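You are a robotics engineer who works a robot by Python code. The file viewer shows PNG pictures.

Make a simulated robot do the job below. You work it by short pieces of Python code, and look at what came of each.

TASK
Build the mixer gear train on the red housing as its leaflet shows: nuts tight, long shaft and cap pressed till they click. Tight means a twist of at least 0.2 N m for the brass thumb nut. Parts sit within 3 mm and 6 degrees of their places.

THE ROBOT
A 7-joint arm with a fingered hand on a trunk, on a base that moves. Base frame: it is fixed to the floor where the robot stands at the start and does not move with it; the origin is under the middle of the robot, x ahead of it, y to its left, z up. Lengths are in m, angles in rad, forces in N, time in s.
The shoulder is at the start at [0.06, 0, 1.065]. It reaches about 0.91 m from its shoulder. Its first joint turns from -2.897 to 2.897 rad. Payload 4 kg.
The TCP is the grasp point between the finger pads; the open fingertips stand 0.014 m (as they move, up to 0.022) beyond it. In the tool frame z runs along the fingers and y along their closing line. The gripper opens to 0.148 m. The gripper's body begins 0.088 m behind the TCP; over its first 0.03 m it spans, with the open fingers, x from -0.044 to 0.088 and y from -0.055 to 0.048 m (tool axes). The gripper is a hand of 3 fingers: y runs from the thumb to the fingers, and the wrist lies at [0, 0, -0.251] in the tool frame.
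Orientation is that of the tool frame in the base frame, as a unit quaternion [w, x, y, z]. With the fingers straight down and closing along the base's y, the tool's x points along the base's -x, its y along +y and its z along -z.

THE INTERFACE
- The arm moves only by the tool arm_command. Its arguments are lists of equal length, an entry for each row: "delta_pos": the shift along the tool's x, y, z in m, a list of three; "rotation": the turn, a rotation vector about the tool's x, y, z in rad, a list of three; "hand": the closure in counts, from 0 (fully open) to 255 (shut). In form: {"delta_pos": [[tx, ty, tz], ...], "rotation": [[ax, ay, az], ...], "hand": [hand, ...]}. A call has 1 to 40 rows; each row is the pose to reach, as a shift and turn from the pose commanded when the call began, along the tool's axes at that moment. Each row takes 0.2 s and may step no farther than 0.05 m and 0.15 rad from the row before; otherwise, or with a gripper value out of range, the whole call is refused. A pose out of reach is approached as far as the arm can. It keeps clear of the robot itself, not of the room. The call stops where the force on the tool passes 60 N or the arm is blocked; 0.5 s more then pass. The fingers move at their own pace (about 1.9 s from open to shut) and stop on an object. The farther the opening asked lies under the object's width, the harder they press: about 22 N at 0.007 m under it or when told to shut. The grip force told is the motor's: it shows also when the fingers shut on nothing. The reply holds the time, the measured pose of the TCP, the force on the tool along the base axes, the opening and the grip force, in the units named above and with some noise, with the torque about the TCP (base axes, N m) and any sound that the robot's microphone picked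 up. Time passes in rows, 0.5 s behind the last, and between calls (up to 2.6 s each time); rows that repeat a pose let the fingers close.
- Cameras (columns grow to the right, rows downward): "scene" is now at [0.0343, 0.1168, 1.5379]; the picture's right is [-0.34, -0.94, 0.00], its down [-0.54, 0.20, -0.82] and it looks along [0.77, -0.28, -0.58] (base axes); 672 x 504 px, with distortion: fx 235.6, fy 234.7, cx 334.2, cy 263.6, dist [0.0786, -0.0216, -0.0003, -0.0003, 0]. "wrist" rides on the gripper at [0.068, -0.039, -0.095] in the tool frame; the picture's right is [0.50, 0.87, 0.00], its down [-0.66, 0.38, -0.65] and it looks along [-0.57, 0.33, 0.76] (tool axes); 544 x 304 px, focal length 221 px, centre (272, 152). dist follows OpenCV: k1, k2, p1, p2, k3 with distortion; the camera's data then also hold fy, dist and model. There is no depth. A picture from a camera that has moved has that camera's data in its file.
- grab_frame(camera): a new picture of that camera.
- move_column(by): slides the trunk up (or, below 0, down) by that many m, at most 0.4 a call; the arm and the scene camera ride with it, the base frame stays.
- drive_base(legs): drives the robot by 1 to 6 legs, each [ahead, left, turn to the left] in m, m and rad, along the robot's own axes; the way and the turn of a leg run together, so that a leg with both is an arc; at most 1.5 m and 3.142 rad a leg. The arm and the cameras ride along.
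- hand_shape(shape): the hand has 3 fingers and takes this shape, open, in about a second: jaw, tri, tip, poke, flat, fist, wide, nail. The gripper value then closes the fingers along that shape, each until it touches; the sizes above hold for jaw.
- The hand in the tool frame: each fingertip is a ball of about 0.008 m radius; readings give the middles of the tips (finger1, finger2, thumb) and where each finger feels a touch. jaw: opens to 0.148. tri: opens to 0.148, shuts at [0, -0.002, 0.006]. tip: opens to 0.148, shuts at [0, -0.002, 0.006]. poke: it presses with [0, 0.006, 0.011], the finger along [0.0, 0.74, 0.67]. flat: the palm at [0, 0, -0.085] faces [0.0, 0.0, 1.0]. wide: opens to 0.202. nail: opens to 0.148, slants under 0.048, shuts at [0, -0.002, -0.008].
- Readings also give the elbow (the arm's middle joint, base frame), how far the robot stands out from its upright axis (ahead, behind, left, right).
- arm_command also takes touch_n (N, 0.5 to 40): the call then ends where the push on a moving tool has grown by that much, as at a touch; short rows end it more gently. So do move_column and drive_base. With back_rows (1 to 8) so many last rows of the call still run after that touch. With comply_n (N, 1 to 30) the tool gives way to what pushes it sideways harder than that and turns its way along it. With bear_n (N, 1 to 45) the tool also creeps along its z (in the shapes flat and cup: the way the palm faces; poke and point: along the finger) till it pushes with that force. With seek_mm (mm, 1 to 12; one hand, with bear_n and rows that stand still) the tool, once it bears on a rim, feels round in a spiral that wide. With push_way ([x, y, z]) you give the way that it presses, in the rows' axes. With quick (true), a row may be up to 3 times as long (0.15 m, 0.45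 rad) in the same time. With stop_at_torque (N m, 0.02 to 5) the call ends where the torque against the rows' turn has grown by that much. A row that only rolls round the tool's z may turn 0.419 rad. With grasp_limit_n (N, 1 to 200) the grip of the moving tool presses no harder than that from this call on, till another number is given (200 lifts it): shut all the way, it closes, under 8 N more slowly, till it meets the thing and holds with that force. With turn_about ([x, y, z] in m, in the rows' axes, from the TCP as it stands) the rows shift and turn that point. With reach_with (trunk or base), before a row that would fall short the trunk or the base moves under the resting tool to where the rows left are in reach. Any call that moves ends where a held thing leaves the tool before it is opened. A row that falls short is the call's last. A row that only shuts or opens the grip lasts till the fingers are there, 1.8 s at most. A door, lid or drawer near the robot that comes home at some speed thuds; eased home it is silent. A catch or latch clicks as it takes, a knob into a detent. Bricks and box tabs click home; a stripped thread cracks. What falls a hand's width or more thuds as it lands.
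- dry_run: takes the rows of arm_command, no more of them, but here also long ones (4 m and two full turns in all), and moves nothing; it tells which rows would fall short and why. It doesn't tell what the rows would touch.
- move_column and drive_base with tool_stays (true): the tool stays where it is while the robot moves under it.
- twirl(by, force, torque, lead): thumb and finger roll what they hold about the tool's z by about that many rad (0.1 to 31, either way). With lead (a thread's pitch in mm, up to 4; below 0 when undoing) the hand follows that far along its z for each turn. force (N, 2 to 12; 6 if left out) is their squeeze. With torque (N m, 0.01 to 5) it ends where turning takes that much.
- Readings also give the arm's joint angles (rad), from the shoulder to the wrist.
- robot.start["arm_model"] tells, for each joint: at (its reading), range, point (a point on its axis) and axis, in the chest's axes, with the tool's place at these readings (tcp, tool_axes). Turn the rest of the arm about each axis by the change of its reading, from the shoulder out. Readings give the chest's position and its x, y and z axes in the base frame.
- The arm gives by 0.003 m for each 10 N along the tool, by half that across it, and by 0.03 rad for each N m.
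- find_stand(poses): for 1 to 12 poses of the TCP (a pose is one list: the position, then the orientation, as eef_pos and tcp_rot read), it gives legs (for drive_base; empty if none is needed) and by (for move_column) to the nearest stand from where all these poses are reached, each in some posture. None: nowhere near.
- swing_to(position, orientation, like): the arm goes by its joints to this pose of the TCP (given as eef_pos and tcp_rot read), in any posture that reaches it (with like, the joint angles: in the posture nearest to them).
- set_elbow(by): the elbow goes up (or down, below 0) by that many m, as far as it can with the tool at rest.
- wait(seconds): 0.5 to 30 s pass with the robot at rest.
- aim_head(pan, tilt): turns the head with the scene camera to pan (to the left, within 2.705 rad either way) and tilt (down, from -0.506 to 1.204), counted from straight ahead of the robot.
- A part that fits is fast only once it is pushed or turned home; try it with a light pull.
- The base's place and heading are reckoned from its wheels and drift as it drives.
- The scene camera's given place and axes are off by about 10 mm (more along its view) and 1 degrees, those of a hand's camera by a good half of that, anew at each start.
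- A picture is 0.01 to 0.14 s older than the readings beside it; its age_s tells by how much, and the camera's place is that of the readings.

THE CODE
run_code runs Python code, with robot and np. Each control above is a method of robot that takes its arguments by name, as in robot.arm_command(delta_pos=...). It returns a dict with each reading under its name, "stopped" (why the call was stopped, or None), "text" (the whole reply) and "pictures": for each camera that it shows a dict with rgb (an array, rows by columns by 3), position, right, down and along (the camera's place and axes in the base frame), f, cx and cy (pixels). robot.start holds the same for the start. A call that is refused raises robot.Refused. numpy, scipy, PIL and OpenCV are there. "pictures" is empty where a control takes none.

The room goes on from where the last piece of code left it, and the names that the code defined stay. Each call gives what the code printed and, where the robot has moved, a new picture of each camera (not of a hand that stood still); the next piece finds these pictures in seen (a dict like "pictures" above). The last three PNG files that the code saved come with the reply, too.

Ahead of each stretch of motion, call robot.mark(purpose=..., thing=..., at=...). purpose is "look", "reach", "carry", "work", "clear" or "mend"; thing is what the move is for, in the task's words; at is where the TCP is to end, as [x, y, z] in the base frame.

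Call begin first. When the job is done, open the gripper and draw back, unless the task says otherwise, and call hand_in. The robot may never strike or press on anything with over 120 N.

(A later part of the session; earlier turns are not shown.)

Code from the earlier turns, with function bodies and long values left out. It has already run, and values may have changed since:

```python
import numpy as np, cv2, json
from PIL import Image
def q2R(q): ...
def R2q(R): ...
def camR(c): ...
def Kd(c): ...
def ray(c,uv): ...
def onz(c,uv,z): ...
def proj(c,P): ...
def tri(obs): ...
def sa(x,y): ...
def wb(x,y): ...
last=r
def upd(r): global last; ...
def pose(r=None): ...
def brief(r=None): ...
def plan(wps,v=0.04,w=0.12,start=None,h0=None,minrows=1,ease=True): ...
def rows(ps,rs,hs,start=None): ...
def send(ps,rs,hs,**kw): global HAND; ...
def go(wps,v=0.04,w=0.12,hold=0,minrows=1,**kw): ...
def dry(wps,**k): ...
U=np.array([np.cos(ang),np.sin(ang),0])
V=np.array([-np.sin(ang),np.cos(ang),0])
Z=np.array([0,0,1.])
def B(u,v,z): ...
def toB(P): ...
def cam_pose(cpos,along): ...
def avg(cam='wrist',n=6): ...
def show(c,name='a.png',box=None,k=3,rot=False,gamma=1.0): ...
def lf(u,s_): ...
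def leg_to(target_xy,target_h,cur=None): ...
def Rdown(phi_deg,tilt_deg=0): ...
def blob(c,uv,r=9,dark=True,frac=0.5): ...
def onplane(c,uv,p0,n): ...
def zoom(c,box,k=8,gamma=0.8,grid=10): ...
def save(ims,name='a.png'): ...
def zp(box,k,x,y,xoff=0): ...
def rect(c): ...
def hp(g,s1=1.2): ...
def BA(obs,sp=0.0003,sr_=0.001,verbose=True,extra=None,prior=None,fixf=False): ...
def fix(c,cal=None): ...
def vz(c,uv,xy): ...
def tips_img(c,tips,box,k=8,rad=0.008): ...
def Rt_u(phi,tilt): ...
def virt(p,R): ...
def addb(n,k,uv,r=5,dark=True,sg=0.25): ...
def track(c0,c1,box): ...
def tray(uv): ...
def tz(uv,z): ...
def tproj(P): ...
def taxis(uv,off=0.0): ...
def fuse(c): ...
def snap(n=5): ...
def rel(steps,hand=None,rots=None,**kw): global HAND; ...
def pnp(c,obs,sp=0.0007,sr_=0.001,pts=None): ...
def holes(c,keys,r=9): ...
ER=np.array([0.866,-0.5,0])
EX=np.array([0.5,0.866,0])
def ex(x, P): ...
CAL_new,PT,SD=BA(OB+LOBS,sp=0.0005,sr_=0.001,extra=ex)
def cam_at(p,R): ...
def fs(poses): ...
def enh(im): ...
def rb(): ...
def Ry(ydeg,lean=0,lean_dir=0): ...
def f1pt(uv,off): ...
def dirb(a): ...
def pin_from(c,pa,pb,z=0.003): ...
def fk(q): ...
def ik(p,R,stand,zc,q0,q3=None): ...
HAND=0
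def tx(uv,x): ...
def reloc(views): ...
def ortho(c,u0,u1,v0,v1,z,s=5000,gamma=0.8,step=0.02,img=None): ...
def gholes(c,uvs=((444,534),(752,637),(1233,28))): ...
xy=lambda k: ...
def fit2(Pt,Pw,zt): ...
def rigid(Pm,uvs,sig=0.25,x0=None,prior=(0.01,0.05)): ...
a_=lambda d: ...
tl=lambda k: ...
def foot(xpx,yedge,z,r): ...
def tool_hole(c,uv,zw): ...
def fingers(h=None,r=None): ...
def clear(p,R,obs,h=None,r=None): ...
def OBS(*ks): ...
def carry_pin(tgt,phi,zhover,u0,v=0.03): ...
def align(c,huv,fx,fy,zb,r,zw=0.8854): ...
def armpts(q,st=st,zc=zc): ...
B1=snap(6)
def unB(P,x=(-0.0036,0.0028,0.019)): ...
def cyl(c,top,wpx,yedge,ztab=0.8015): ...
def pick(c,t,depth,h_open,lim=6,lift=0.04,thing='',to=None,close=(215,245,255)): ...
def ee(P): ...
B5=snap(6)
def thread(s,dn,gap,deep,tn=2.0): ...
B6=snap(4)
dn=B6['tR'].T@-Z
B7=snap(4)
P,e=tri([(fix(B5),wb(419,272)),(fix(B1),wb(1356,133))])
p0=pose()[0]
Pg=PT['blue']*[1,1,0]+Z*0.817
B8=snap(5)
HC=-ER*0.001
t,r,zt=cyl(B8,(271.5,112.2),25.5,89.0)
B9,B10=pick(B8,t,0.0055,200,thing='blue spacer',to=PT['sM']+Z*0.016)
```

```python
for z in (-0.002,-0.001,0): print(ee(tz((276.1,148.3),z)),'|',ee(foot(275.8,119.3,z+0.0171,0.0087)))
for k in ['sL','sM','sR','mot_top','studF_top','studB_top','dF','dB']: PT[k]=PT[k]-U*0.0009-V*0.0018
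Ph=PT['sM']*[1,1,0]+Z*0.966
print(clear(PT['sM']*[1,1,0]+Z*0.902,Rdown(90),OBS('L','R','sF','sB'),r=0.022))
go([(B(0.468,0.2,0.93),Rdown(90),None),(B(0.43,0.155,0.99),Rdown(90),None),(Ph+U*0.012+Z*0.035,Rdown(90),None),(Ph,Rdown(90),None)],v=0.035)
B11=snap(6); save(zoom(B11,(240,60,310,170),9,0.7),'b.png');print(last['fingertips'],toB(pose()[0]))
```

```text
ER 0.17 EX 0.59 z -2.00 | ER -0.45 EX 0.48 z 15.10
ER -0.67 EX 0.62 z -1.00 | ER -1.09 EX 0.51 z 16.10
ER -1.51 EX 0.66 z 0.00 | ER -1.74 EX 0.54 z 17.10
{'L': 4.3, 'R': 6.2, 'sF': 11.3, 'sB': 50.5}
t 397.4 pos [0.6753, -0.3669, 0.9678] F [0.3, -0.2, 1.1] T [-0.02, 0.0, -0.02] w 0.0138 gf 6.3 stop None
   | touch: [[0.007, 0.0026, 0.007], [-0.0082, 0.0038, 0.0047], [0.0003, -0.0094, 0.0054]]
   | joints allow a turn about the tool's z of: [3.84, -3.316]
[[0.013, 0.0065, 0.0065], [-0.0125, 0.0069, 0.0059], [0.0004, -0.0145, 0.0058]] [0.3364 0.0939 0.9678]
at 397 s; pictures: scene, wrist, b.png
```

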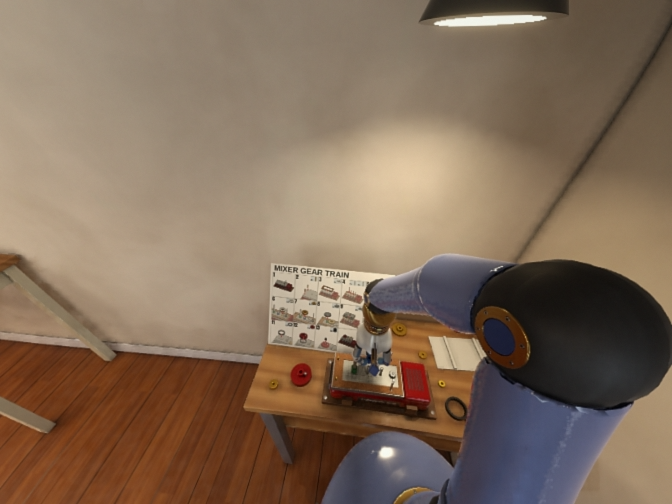

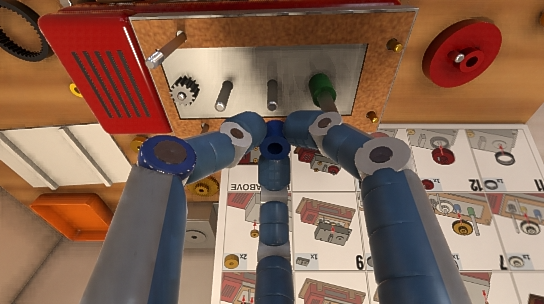

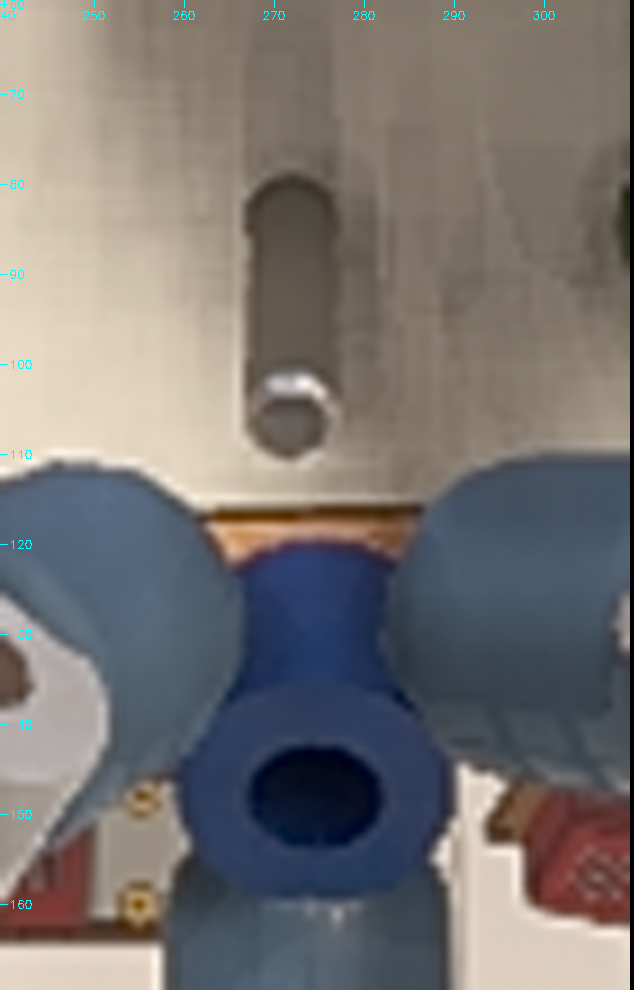

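```python
def shaft(c,base,top,zs):
    dn=c['tR'].T@-Z; b=tool_hole(c,base,0.8854); print('base',ee(b),toB(onz(fix(c),base,0.8854)),'dn',dn)
    for z in zs:
        t=tool_hole(c,top,z); print(z,ee(t),'| axis',ee(b-dn*(b[2]-t[2])))
    return dn,b
dn,b=shaft(B11,(272.0,83.8),(271.8,106.3),(0.918,0.920,0.922,0.924))
print(ee(tz((274.7,148.1),-0.001)),ee(foot(274.6,119.6,0.0161,0.0087)))
```

```text
base ER 0.69 EX -1.65 z 81.75 [0.3378 0.0938 0.8854] dn [-0.0061  0.0014  1.    ]
0.918 ER -2.27 EX -1.79 z 49.14 | axis ER 0.88 EX -1.59 z 49.14
0.92 ER -1.15 EX -1.80 z 47.14 | axis ER 0.89 EX -1.58 z 47.14
0.922 ER -0.03 EX -1.81 z 45.15 | axis ER 0.91 EX -1.58 z 45.15
0.924 ER 1.09 EX -1.82 z 43.16 | axis ER 0.92 EX -1.57 z 43.16
ER -0.53 EX -0.17 z -1.00 ER -1.31 EX -0.21 z 16.10
at 397 s; pictures: none, as the robot has not moved
```

```python
thread(ER*0.0018-EX*0.0016,dn,0.028,0.0376+0.003,tn=3)
B12=snap(4); save(zoom(B12,(240,80,310,200),7,0.7),'b.png')
```

```text
t 401.9 pos [0.6771, -0.3696, 0.9021] F [0.6, -0.5, 1.7] T [-0.04, -0.02, 0.02] w 0.0127 gf 5.7 stop stopped in row 19: the force on the tool changed by as much as was asked; the commanded pose now lies on the row's line, as far along as the tool got
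   | touch: [[0.0079, 0.0043, 0.0062], [-0.0093, 0.0039, 0.006], [0.0009, -0.0089, 0.0067]]
   | joints allow a turn about the tool's z of: [4.712, -3.316]
   | stopped in row 19: the force on the tool changed by as much as was asked; the commanded pose now lies on the row's line, as far along as the tool got
went 0.06569999999999998 past gap 0.037699999999999984 [0.3392 0.0922 0.9021]
at 402 s; pictures: scene, wrist, b.png
```

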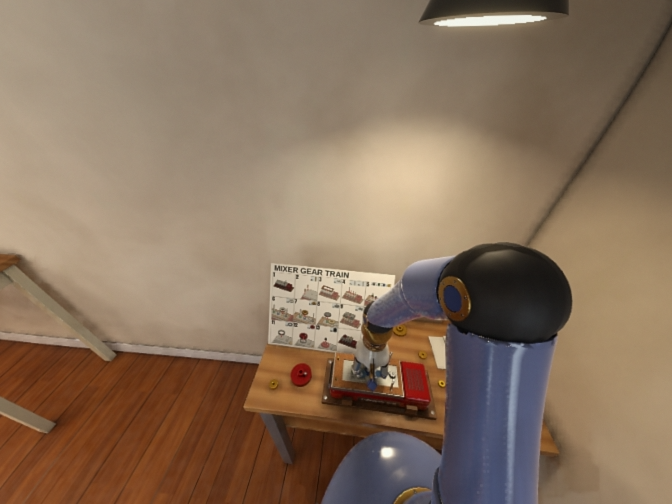

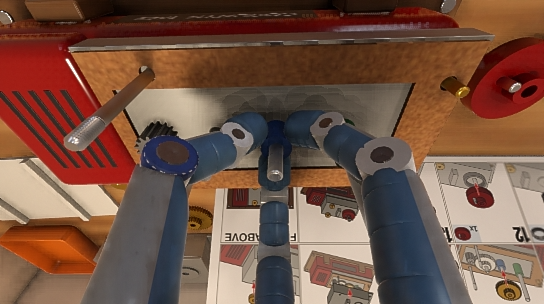

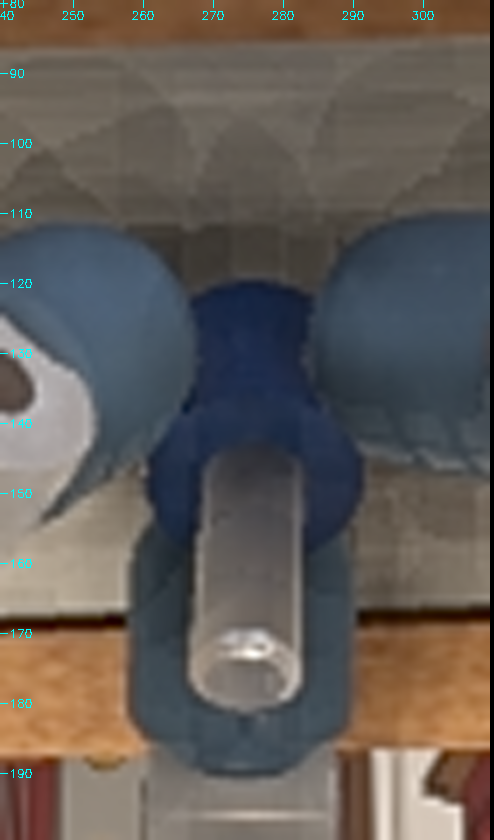

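```python
p0=pose()[0]
robot.mark(purpose='clear',thing='blue spacer',at=(p0+Z*0.09).tolist())
rel([dn*0,dn*0,-dn*0.006],hand=[224,210,206])
Pg=PT['yellow']*[1,1,0]+Z*0.815
robot.mark(purpose='reach',thing='yellow spacer',at=Pg.tolist())
go([(p0+Z*0.045,Rdown(90),205),(p0+Z*0.085+U*0.008,Rdown(90),200),(B(0.45,0.11,0.995),Rdown(100),190),(Pg+Z*0.12-U*0.008,Rdown(118),188),(Pg+Z*0.033,Rdown(120),188)],v=0.04)
B13=snap(5); save(zoom(B13,(235,70,315,150),10,0.7),'b.png'); print(proj(fix(B13),PT['yellow']))
```

```text
t 403.8 pos [0.6768, -0.368, 0.9073] F [-0.2, -0.3, -0.1] T [0.02, -0.02, 0.02] w 0.0295 gf 0.1 stop None
   | joints allow a turn about the tool's z of: [4.712, -3.316]
t 406.8 pos [0.9103, -0.4336, 0.85] F [0.7, 0.0, 0.5] T [0.01, -0.03, 0.0] w 0.0394 gf 0.0 stop None
   | joints allow a turn about the tool's z of: [5.934, -2.094]
[[274.6775 112.4773]]
at 407 s; pictures: scene, wrist, b.png
```

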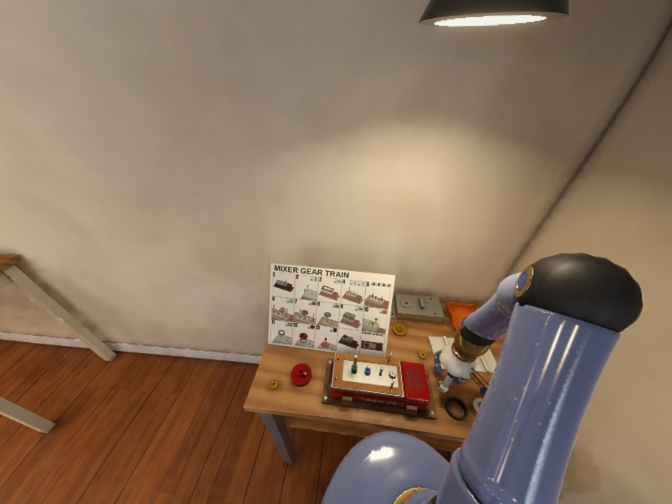

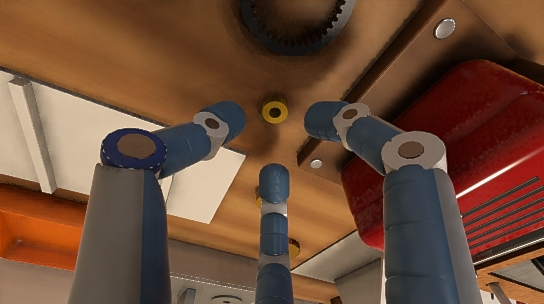

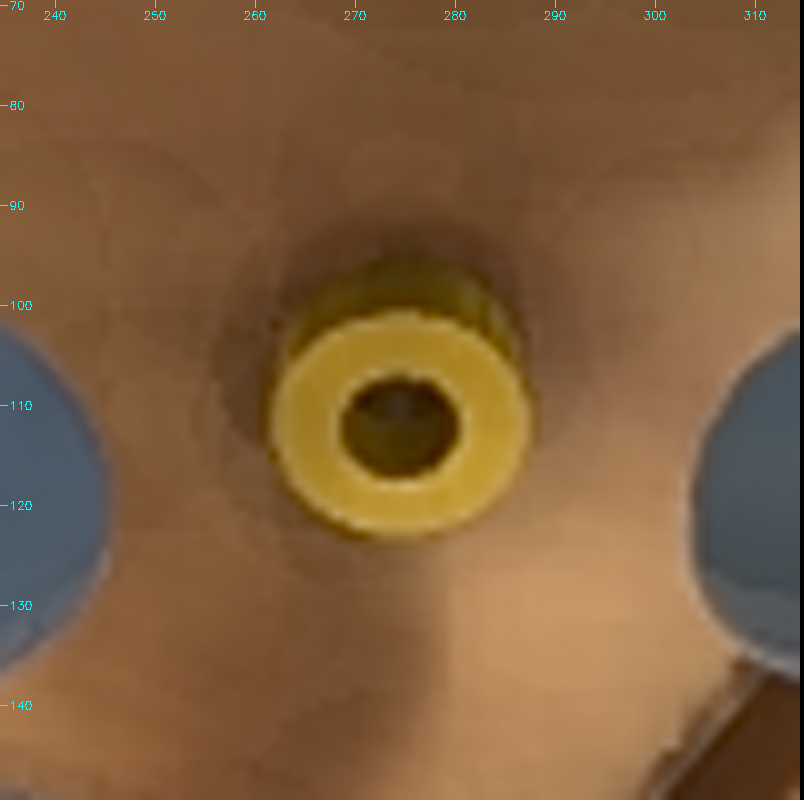

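```python
t,r,zt=cyl(B13,(274.5,112.3),25.8,94.6)
def low_pick(c,t,ztop,h_open,close=(215,245,255),lim=6,ztab=0.8015,hc=None):
    dn=c['tR'].T@-Z; hc=HC if hc is None else hc
    s=t+dn*(ztop-ztab)-[0,0,0.0135]-hc; sx=s*[1,1,0]; sz=s-sx; D=s[2]
    ds=list(np.linspace(0,D-0.003,max(3,int(D/0.006))+1)[1:])+[D-0.0015,D,D+0.001,D+0.002,D+0.003]
    rel([sx*min(1,(i+1)/2.5)+[0,0,d] for i,d in enumerate(ds)],hand=[min(h_open,HAND+(i+1)*abs(h_open-HAND)/3) if h_open>=HAND else max(h_open,HAND-(i+1)*abs(h_open-HAND)/3) for i in range(len(ds))],touch_n=2)
    print('down at',pose()[0][2])
    rel([[0,0,0]]*len(close),hand=close,grasp_limit_n=lim); print(last['fingertips'],last['touch'] if 'touch' in last else None)
    return snap(4)
B14=low_pick(B13,t,zt,200)
save(zoom(B14,(240,95,310,180),10,0.6),'a.png')
```

```text
top [-0.0009  0.0007  0.0388] r 0.0091 ztop 0.8103 ER/EX -1.1471410787802547 0.09609374299636922
t 409.3 pos [0.9112, -0.4326, 0.8148] F [-0.5, 0.7, 1.3] T [0.02, -0.03, 0.01] w 0.0327 gf 0.1 stop stopped in row 9: the force on the tool changed by as much as was asked; the commanded pose now lies on the row's line, as far along as the tool got
   | touch: [-, -, [0.0018, -0.0258, 0.0153]]
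   | joints allow a turn about the tool's z of: [5.934, -2.094]
   | stopped in row 9: the force on the tool changed by as much as was asked; the commanded pose now lies on the row's line, as far along as the tool got
down at 0.8148
t 410.3 pos [0.9113, -0.4326, 0.8147] F [0.2, 0.4, 0.5] T [-0.02, -0.03, 0.04] w 0.023 gf 6.3 stop stopped in row 1: the held thing left the tool; the commanded pose is now the measured one
   | mean force: [0.06, -0.11, 0.55]
   | touch: [[0.0062, 0.0041, 0.0068], [-0.0072, 0.0021, 0.0067], [-0.0008, -0.0107, 0.0074]]
   | joints allow a turn about the tool's z of: [5.934, -2.094]
   | stopped in row 1: the held thing left the tool; the commanded pose is now the measured one
[[0.0135, 0.0072, 0.0042], [-0.0134, 0.0077, 0.0038], [-0.0006, -0.0181, 0.0045]] [[0.0062, 0.0041, 0.0068], [-0.0072, 0.0021, 0.0067], [-0.0008, -0.0107, 0.0074]]
at 410 s; pictures: scene, wrist, a.png
```

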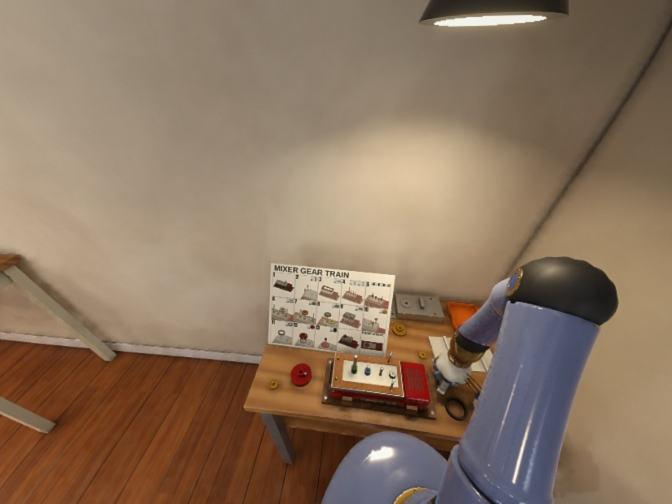

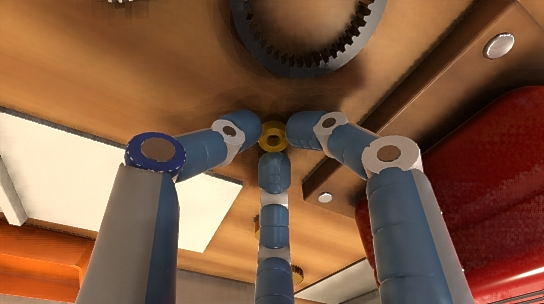

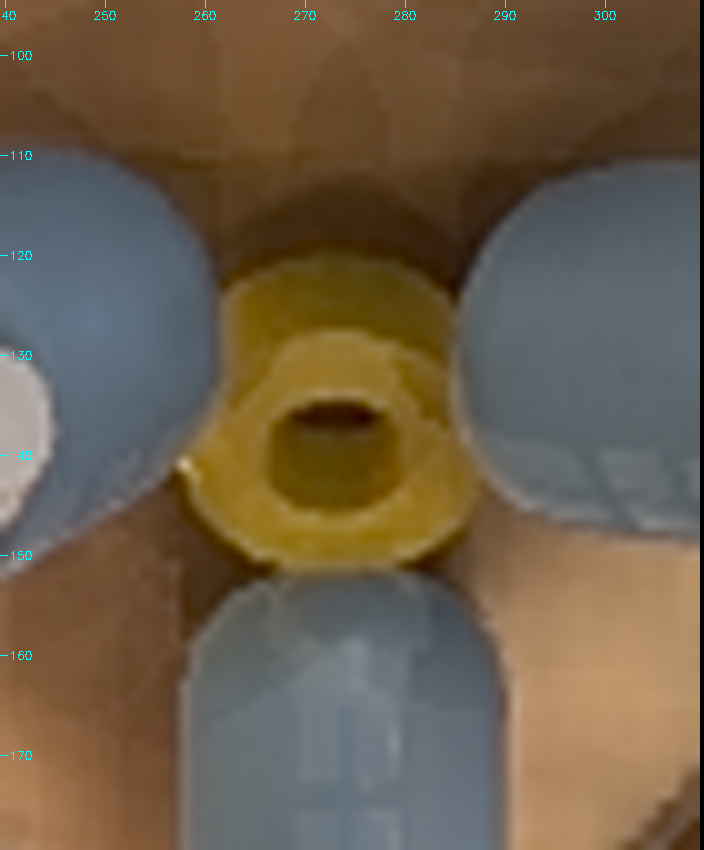

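```python
dn=pose()[1].T@-Z
robot.mark(purpose='carry',thing='yellow spacer',at=(PT['sR']+Z*0.016).tolist())
rel([dn*0.0005,-dn*0.002,-dn*0.006,-dn*0.014,-dn*0.025],hand=255,grasp_limit_n=5)
B15=snap(4);print(last['fingertips'])
save([zoom(c_,(240,95,310,180),10,0.6) for c_ in (B14,B15)],'a.png')
```

```text
t 411.8 pos [0.9119, -0.4321, 0.8231] F [-0.7, -0.1, 0.0] T [0.01, -0.04, 0.02] w 0.0087 gf 0.0 stop stopped in row 5: the held thing left the tool; the commanded pose is now the measured one
   | joints allow a turn about the tool's z of: [5.934, -2.094]
   | stopped in row 5: the held thing left the tool; the commanded pose is now the measured one
[[0.0114, 0.0058, 0.0059], [-0.0101, 0.0047, 0.0057], [0.0004, -0.0112, 0.0061]]
at 412 s; pictures: scene, wrist, a.png
```

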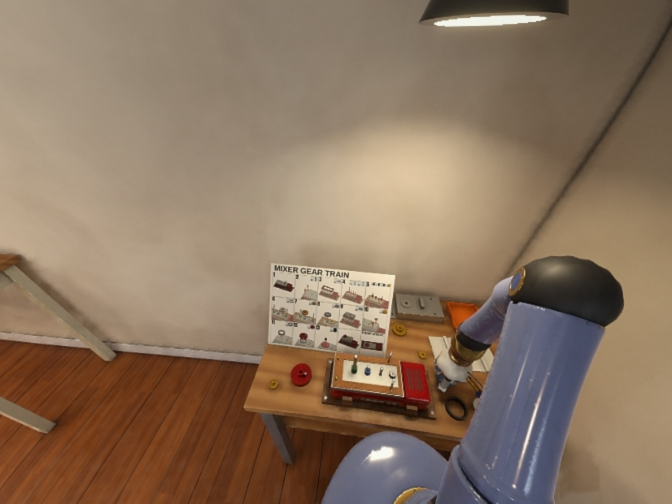

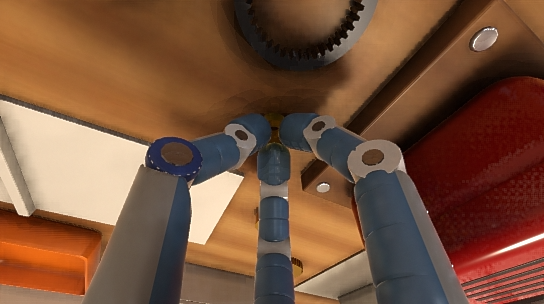

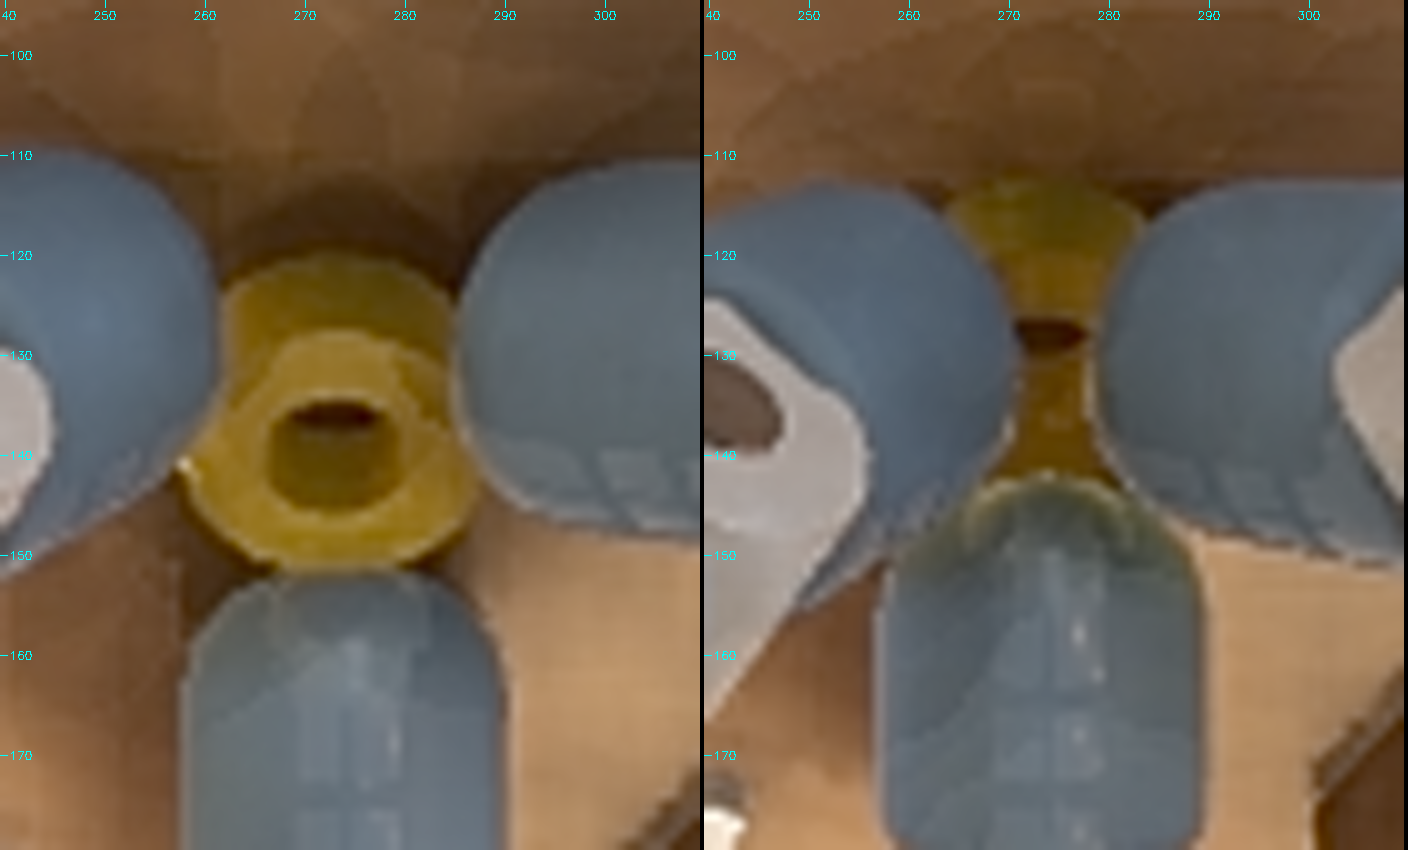

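```python
th=[]
for i in range(12,36):
    c=globals()['M%d'%i]
    if 'tp' in c:
        print(i,np.round(c['tp'],4),(c['tR'].T@-Z).round(2),c.get('w'),c.get('tips'))
    im=zoom(c,(204,85,344,195),2.3,0.7,0) if c['rgb'].shape[1]==544 else np.zeros((253,322,3),np.uint8)
    im=im.copy();cv2.putText(im,str(i),(5,20),0,0.7,(0,255,255),2);th.append(im)
Image.fromarray(np.vstack([np.hstack(th[i:i+6]) for i in (0,6,12,18)])).save('a.png')
```

```text
12 [ 0.9713 -0.7508  0.0346] [0. 0. 1.] 0.0257 [[0.0167, 0.0092, -0.0085], [-0.0175, 0.0087, -0.0082], [0.0001, -0.024, -0.0079]]
13 [ 0.9727 -0.7525  0.0025] [0.01 0.   1.  ] 0.0201 [[0.0147, 0.008, -0.0082], [-0.0152, 0.0089, -0.0075], [0.0002, -0.0177, -0.0083]]
14 [ 0.9718 -0.7528 -0.0002] [0. 0. 1.] 0.0215 [[0.0156, 0.0092, -0.0078], [-0.0166, 0.0082, -0.0081], [0.0002, -0.0177, -0.0083]]
15 [ 0.9726 -0.7528  0.0008] [0. 0. 1.] 0.0024 [[0.0091, 0.0043, -0.0076], [-0.0088, 0.0047, -0.0074], [0.0, -0.0095, -0.0085]]
16 [ 0.9724 -0.7536  0.0155] [0.01 0.   1.  ] 0.003 [[0.0089, 0.0039, -0.008], [-0.0088, 0.0036, -0.0074], [0.0003, -0.0069, -0.0095]]
17 [ 0.9726 -0.7535  0.0154] [0.01 0.   1.  ] 0.003 [[0.0074, 0.0044, -0.0097], [-0.0088, 0.0036, -0.0074], [0.0002, -0.0075, -0.0078]]
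18 [ 0.9131 -0.8425  0.04  ] [-0.01 -0.01  1.  ] 0.1391 [[0.0703, 0.0401, 0.0057], [-0.0699, 0.0399, 0.0063], [0.0002, -0.0805, 0.0069]]
19 [ 0.9255 -0.8236  0.0331] [-0.    0.71  0.71] 0.0142 [[0.0111, 0.0067, 0.0051], [-0.0115, 0.006, 0.0045], [0.0006, -0.0132, 0.005]]
20 [ 0.9256 -0.8241  0.0175] [0.   0.71 0.71] 0.0169 [[0.0145, 0.0067, 0.0047], [-0.0138, 0.0071, 0.0052], [0.0002, -0.0157, 0.0069]]
21 [ 0.9252 -0.8243  0.0152] [0.   0.71 0.71] 0.0098 [[0.0066, 0.0032, 0.0038], [-0.0081, 0.004, 0.0027], [-0.0007, -0.0095, 0.0037]]
22 [ 0.9252 -0.8236  0.0283] [-0.    0.71  0.71] 0.0097 [[0.0071, 0.0045, 0.0041], [-0.0081, 0.004, 0.0027], [-0.0007, -0.0095, 0.0037]]
23 [ 0.9077 -0.856   0.032 ] [ 0.01 -0.71  0.71] 0.0098 [[0.0071, 0.0045, 0.0041], [-0.0081, 0.004, 0.0027], [-0.0007, -0.0095, 0.0037]]
24 [ 0.9071 -0.8545  0.0233] [ 0.01 -0.71  0.71] 0.0098 [[0.0071, 0.0045, 0.0041], [-0.0081, 0.004, 0.0027], [-0.0007, -0.0095, 0.0037]]
25 [ 0.8934 -0.8771  0.044 ] [ 0.01 -0.7   0.71] 0.0202 [[0.0164, 0.0091, 0.0062], [-0.0154, 0.009, 0.0059], [0.0005, -0.0188, 0.0057]]
26 [ 0.9237 -0.8322  0.0534] [-0.   -0.01  1.  ] 0.0368 [[0.0229, 0.0146, 0.0057], [-0.0234, 0.0141, 0.0062], [0.0002, -0.0253, 0.0059]]
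27 [ 0.926  -0.8247  0.0171] [0.01 0.73 0.68] 0.0165 [[0.0143, 0.0071, 0.0044], [-0.0129, 0.0074, 0.0048], [0.0007, -0.0166, 0.006]]
28 [ 0.926  -0.8246  0.014 ] [0.01 0.73 0.68] 0.0121 [[0.0068, 0.0024, 0.0032], [-0.0069, 0.0027, 0.0032], [-0.0002, -0.009, 0.0037]]
29 [ 0.903  -0.8605  0.0321] [-0.   -0.77  0.64] 0.0114 [[0.0068, 0.0024, 0.0032], [-0.0069, 0.0027, 0.0032], [-0.0002, -0.009, 0.0037]]
30 [ 0.9036 -0.8594  0.0261] [-0.   -0.77  0.64] 0.0114 [[0.0068, 0.0024, 0.0032], [-0.0069, 0.0027, 0.0032], [-0.0002, -0.009, 0.0037]]
31 [ 0.8865 -0.8854  0.0435] [-0.   -0.77  0.64] 0.0222 [[0.0166, 0.0091, 0.0065], [-0.0167, 0.0111, 0.0067], [-0.0004, -0.0195, 0.0064]]
32 [ 0.9075 -0.8581  0.0622] [-0. -0.  1.] 0.0228 [[0.0173, 0.01, 0.0066], [-0.0167, 0.0111, 0.0067], [-0.0004, -0.0195, 0.0064]]
33 [ 0.9051 -0.8607  0.0253] [-0. -0.  1.] 0.0158 [[0.0121, 0.0071, 0.0049], [-0.0118, 0.0068, 0.0048], [-0.0007, -0.0145, 0.0057]]
34 [ 0.9045 -0.8583  0.0255] [-0. -0.  1.] 0.0029 [[0.0079, 0.0038, 0.0058], [-0.0073, 0.003, 0.0059], [0.0002, -0.0075, 0.0048]]
35 [ 0.8546 -0.8607  1.0292] [-0.    0.01  1.  ] 0.0032 [[0.0079, 0.0038, 0.0058], [-0.0079, 0.004, 0.0053], [0.0002, -0.0075, 0.0048]]
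at 412 s; pictures: a.png
```

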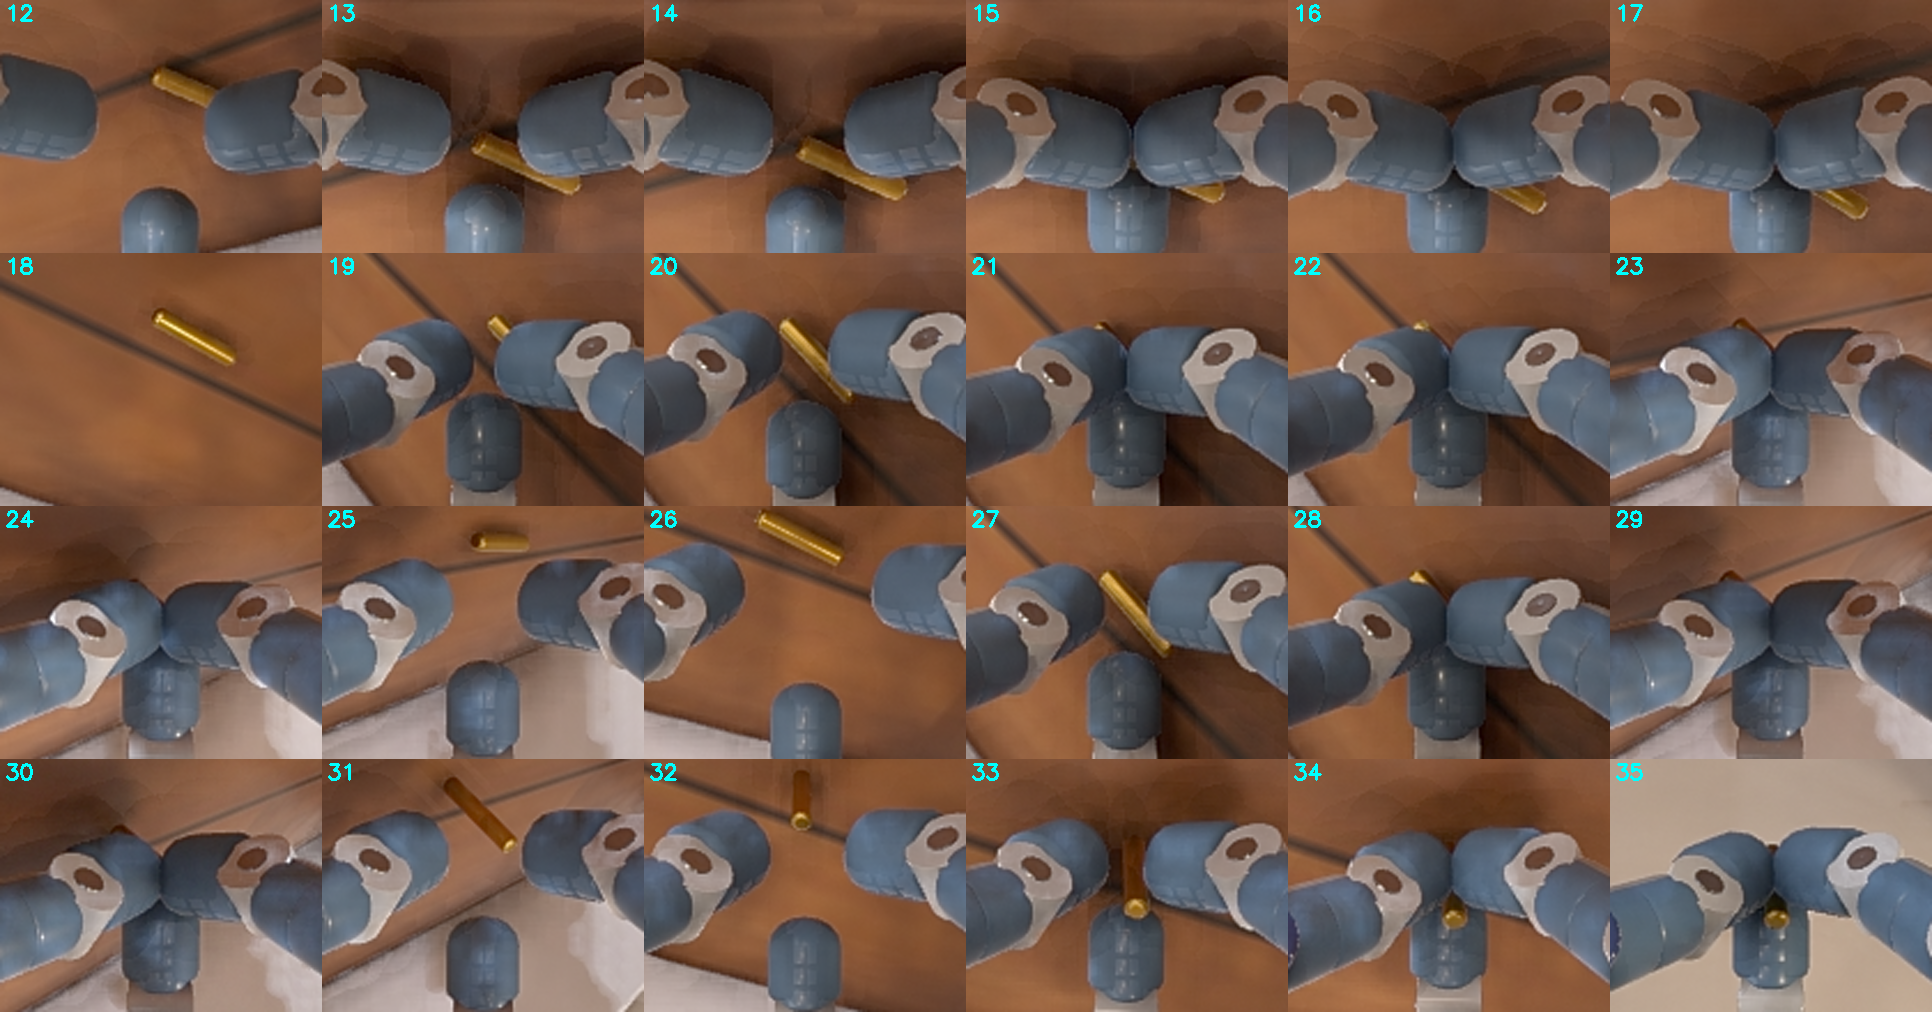

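```python
robot.mark(purpose='mend',thing='yellow spacer',at=(pose()[0]-Z*0.009).tolist())
rel([[0,0,0],[0,0,0],dn*0.004,dn*0.0075],hand=[225,206,206,206])
rel([[0,0,0]]*5,hand=206,bear_n=4)
B16=snap(4);print(last['fingertips'])
save([zoom(c_,(230,95,320,185),9,0.6) for c_ in (B16,)],'a.png')
```

```text
t 413.9 pos [0.9099, -0.4315, 0.8142] F [0.2, 0.4, -0.2] T [0.0, 0.0, 0.01] w 0.0282 gf 0.1 stop None
   | joints allow a turn about the tool's z of: [5.934, -2.094]
t 415.2 pos [0.9122, -0.4316, 0.8136] F [-0.3, -0.2, 3.0] T [0.01, 0.0, -0.02] w 0.0289 gf 0.1 stop None
   | mean force: [0.05, -0.11, 3.32]
   | touch: [[0.0185, 0.0105, 0.0151], [-0.0167, 0.0109, 0.0156], [0.0009, -0.0242, 0.0154]]
   | joints allow a turn about the tool's z of: [5.934, -2.094]
[[0.0195, 0.0103, 0.006], [-0.019, 0.011, 0.0054], [0.0003, -0.0222, 0.0053]]
at 415 s; pictures: scene, wrist, a.png
```

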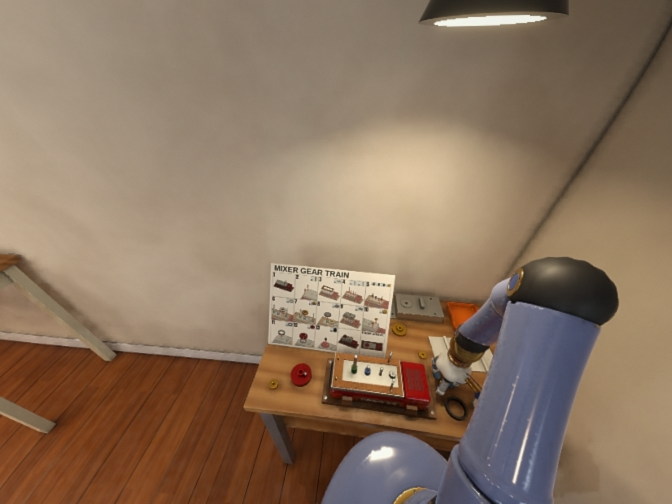

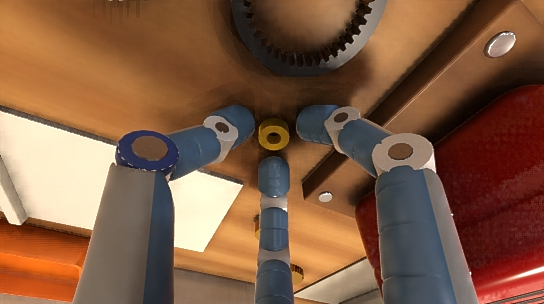

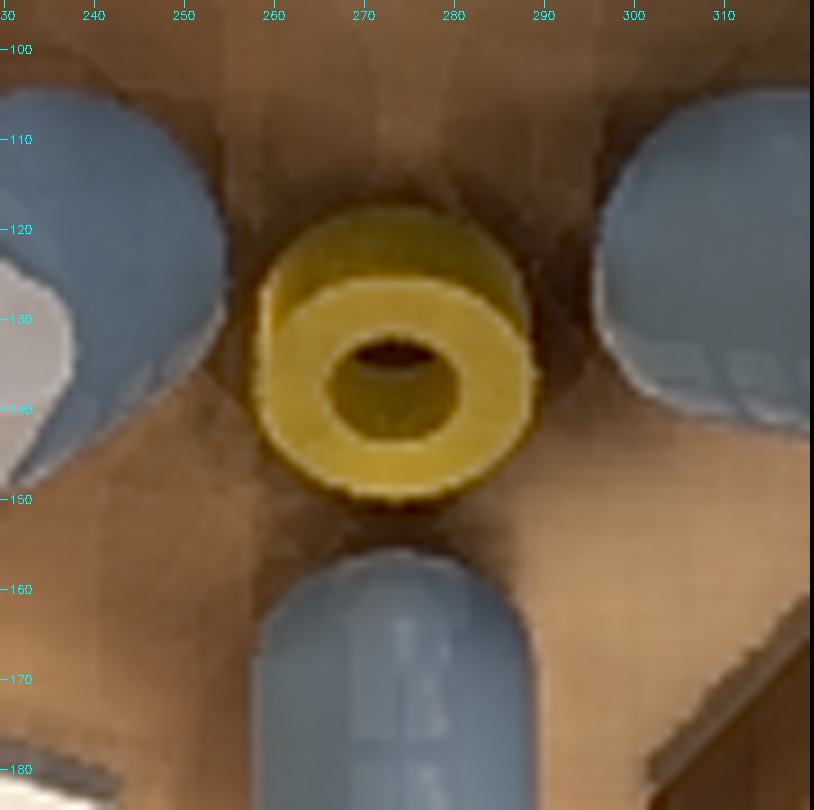

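```python
print(cyl(B16,(273.5,138.0),31.2,117.4,ztab=B16['tp'][2]-0.0153))
rel([[0,0,0]]*3,hand=[255]*3,bear_n=4,grasp_limit_n=3)
B17=snap(4);print(last['fingertips'])
save([zoom(c_,(230,95,320,185),9,0.6) for c_ in (B16,B17)],'a.png')
```

```text
top [-0.0002 -0.0008  0.0074] r 0.0092 ztop 0.807 ER/EX 0.21590040346466383 -0.8093394756469903
(array([-0.0002, -0.0008,  0.0074]), np.float64(0.009207567853152363), 0.8069918379581147)
t 416.3 pos [0.9122, -0.4315, 0.8136] F [-0.2, -0.2, 2.9] T [0.01, 0.03, 0.03] w 0.0143 gf 3.2 stop None
   | mean force: [0.47, 0.11, 4.21]
   | touch: [[0.0099, 0.0066, 0.0096], [-0.0089, 0.0056, 0.0096], [-0.0008, -0.008, 0.0062]]
   | joints allow a turn about the tool's z of: [5.934, -2.094]
[[0.0144, 0.0078, 0.0054], [-0.0132, 0.0087, 0.0053], [0.0001, -0.0151, 0.0064]]
at 416 s; pictures: scene, wrist, a.png
```

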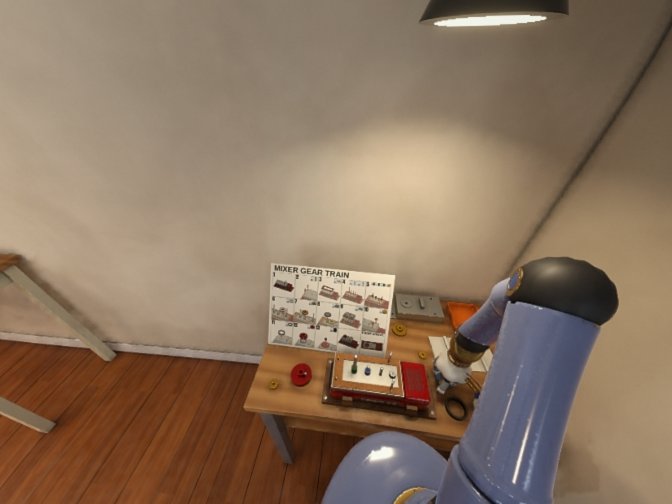

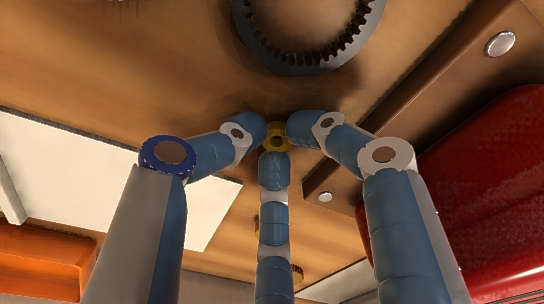

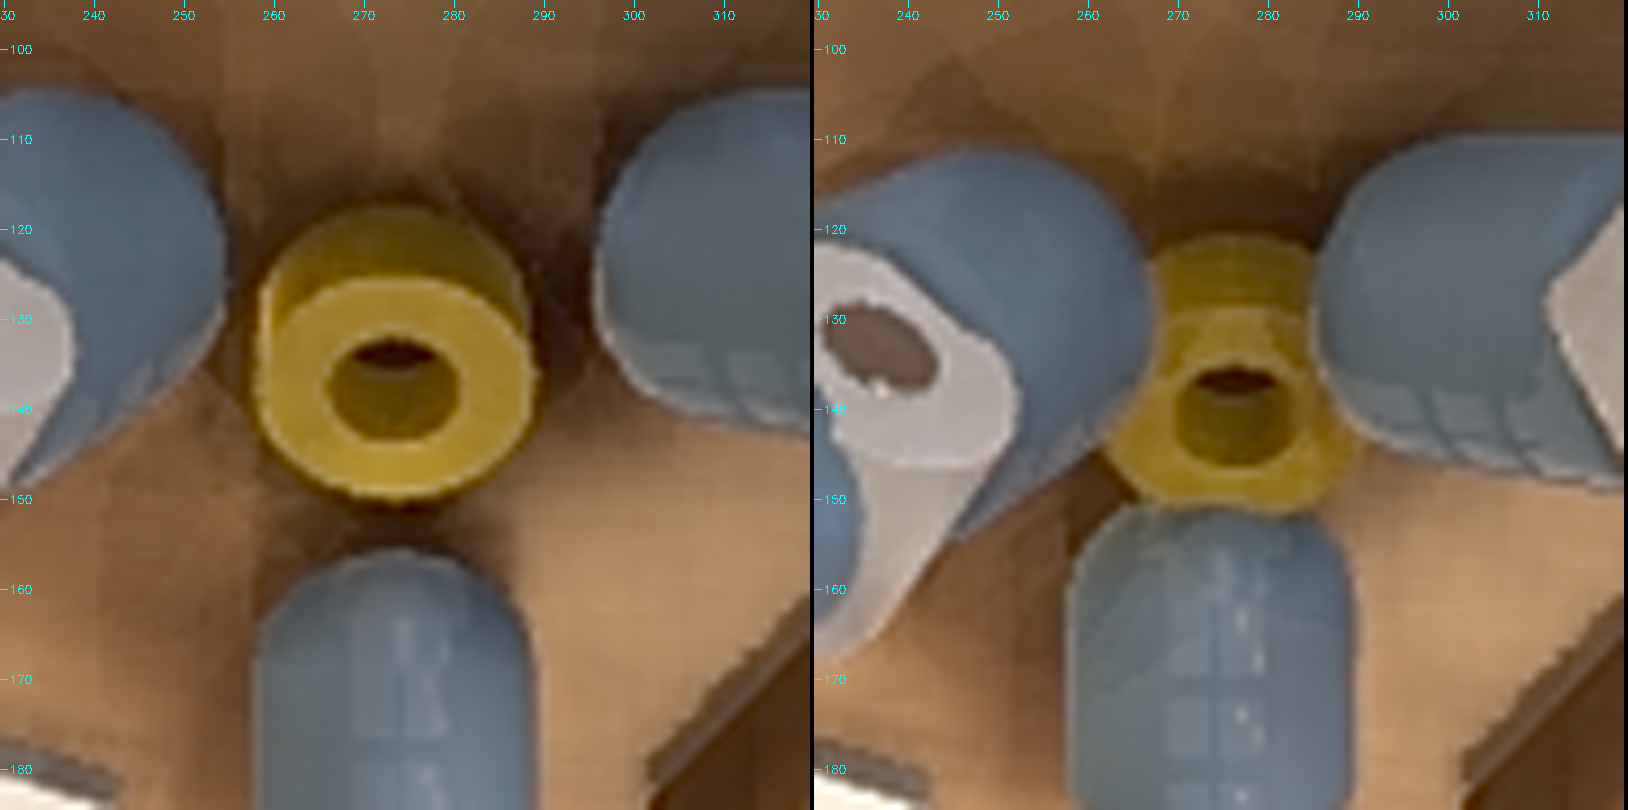

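```python
robot.mark(purpose='carry',thing='yellow spacer',at=(PT['sR']+Z*0.016).tolist())
rel([-dn*0.004,-dn*0.010,-dn*0.018,-dn*0.026],hand=255)
B18=snap(2);print(last['fingertips'])
save([zoom(c_,(240,95,310,180),10,0.6) for c_ in (B17,B18)],'a.png')
```

```text
t 417.6 pos [0.9091, -0.4323, 0.8401] F [-0.1, -0.3, -0.3] T [-0.01, -0.01, -0.01] w 0.0152 gf 3.0 stop None
   | touch: [[0.0079, 0.005, 0.0076], [-0.0075, 0.006, 0.007], [-0.0015, -0.0082, 0.0065]]
   | joints allow a turn about the tool's z of: [5.934, -2.094]
[[0.0144, 0.0078, 0.0054], [-0.0132, 0.0083, 0.005], [-0.0001, -0.0141, 0.0048]]
at 418 s; pictures: scene, wrist, a.png
```

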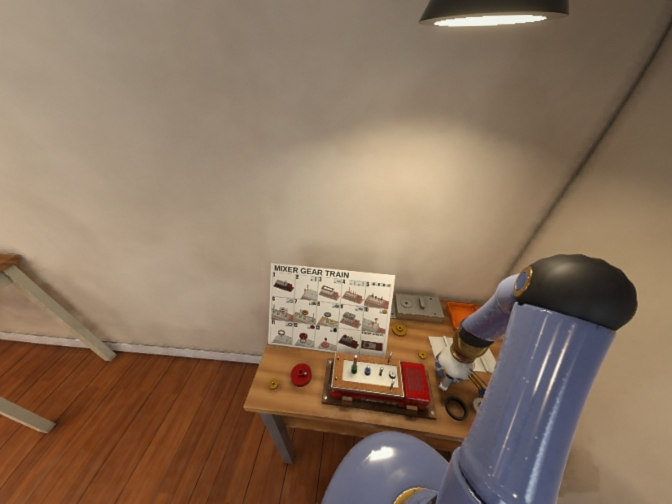

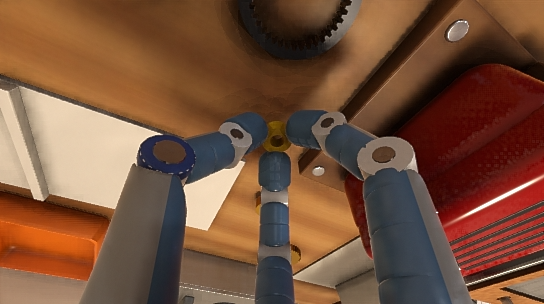

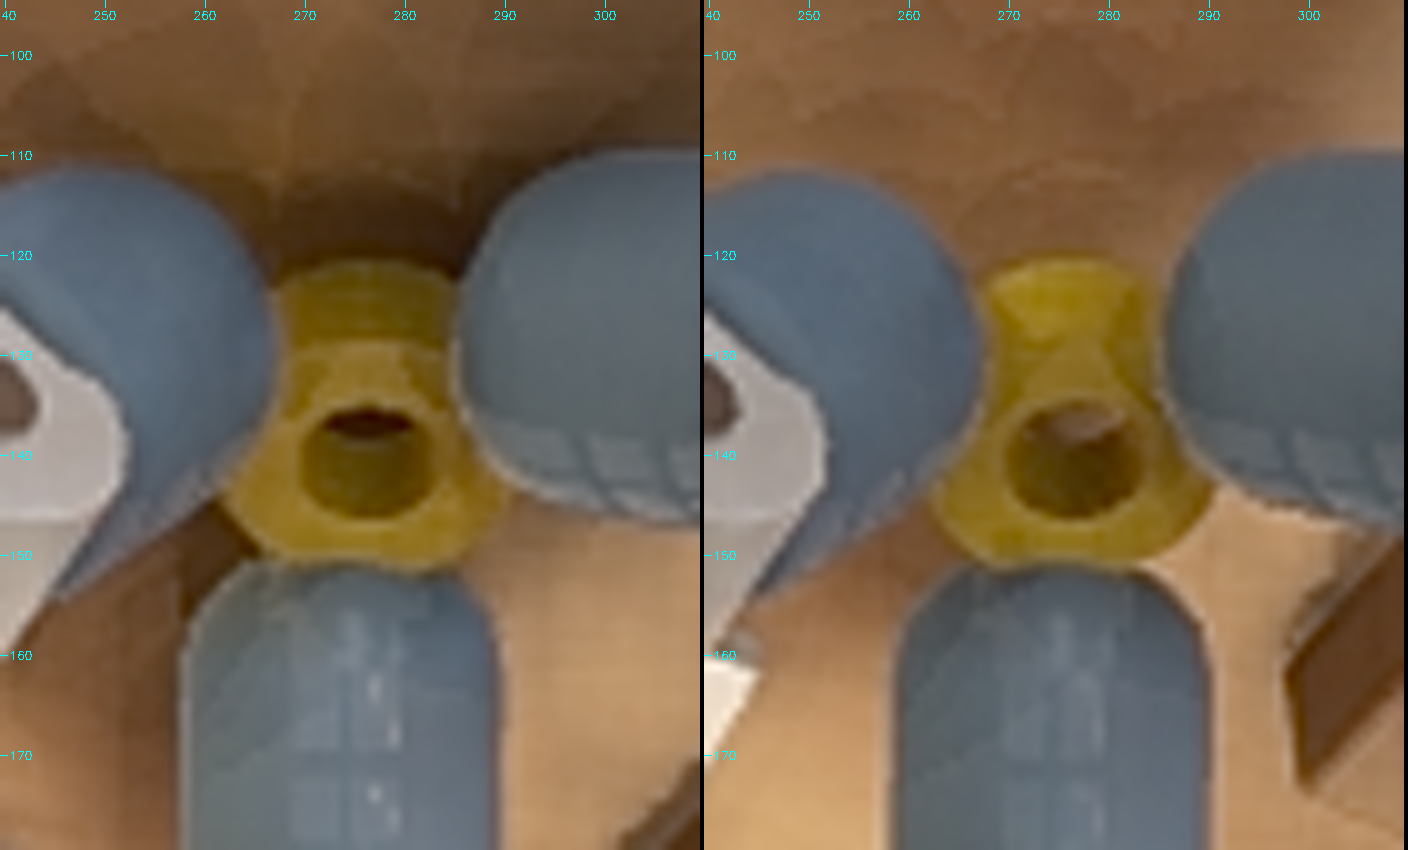

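```python
def OB2(*ks):
    D=OBS('L','M','R','sF','sB','mot','dF','dB');D['pin']=(PT['mot_top'],0.010,0.901);D['blue']=(PT['sM'],0.0088,0.903);D['green']=(PT['sL'],0.0088,0.911)
    return {k:D[k] for k in ks}
for phi in (80,90,95,100,110,120):
    print(phi,[clear(PT['sR']*[1,1,0]+Z*0.901,Rdown(phi),OB2('M','blue','pin','sF','sB'),r=r) for r in (0.015,0.022)])
Ph=PT['sR']*[1,1,0]+Z*0.966
go([(B(0.572,0.133,0.91),Rdown(116),None),(B(0.50,0.115,0.98),Rdown(105),None),(Ph+U*0.025+Z*0.018,Rdown(97),None),(Ph,Rdown(96),None)],v=0.03)
B19=snap(4); save(zoom(B19,(240,60,310,170),9,0.7),'b.png');print(last['fingertips'],toB(pose()[0]))
```

```text
80 [{'M': -1.3, 'blue': 3.2, 'pin': 4.7, 'sF': -0.2, 'sB': 5.5}, {'M': -1.4, 'blue': -1.1, 'pin': 3.7, 'sF': -0.2, 'sB': 5.5}]
90 [{'M': 4.7, 'blue': 5.8, 'pin': 1.7, 'sF': 7.6, 'sB': 12.7}, {'M': 4.7, 'blue': 2.8, 'pin': -0.6, 'sF': 7.6, 'sB': 12.7}]
95 [{'M': 7.5, 'blue': 7.3, 'pin': 0.3, 'sF': 11.3, 'sB': 16.0}, {'M': 7.5, 'blue': 5.0, 'pin': -2.7, 'sF': 11.3, 'sB': 16.0}]
100 [{'M': 10.1, 'blue': 8.8, 'pin': -0.9, 'sF': 14.8, 'sB': 19.1}, {'M': 10.3, 'blue': 7.2, 'pin': -4.7, 'sF': 14.8, 'sB': 19.1}]
110 [{'M': 15.0, 'blue': 12.2, 'pin': -2.7, 'sF': 21.2, 'sB': 24.6}, {'M': 15.9, 'blue': 11.6, 'pin': -7.4, 'sF': 21.2, 'sB': 24.8}]
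120 [{'M': 19.5, 'blue': 15.6, 'pin': -3.3, 'sF': 26.6, 'sB': 26.7}, {'M': 20.4, 'blue': 15.6, 'pin': -8.0, 'sF': 26.9, 'sB': 27.4}]
t 420.3 pos [0.7128, -0.3833, 0.9649] F [-0.3, -0.4, 0.3] T [0.01, -0.02, 0.0] w 0.0152 gf 3.0 stop None
   | touch: [[0.008, 0.0049, 0.0076], [-0.0075, 0.0055, 0.0083], [-0.001, -0.0072, 0.0071]]
   | joints allow a turn about the tool's z of: [4.014, -2.269]
[[0.0134, 0.0083, 0.0068], [-0.014, 0.0076, 0.006], [-0.0001, -0.0141, 0.0048]] [0.3774 0.0951 0.9649]
at 420 s; pictures: scene, wrist, b.png
```

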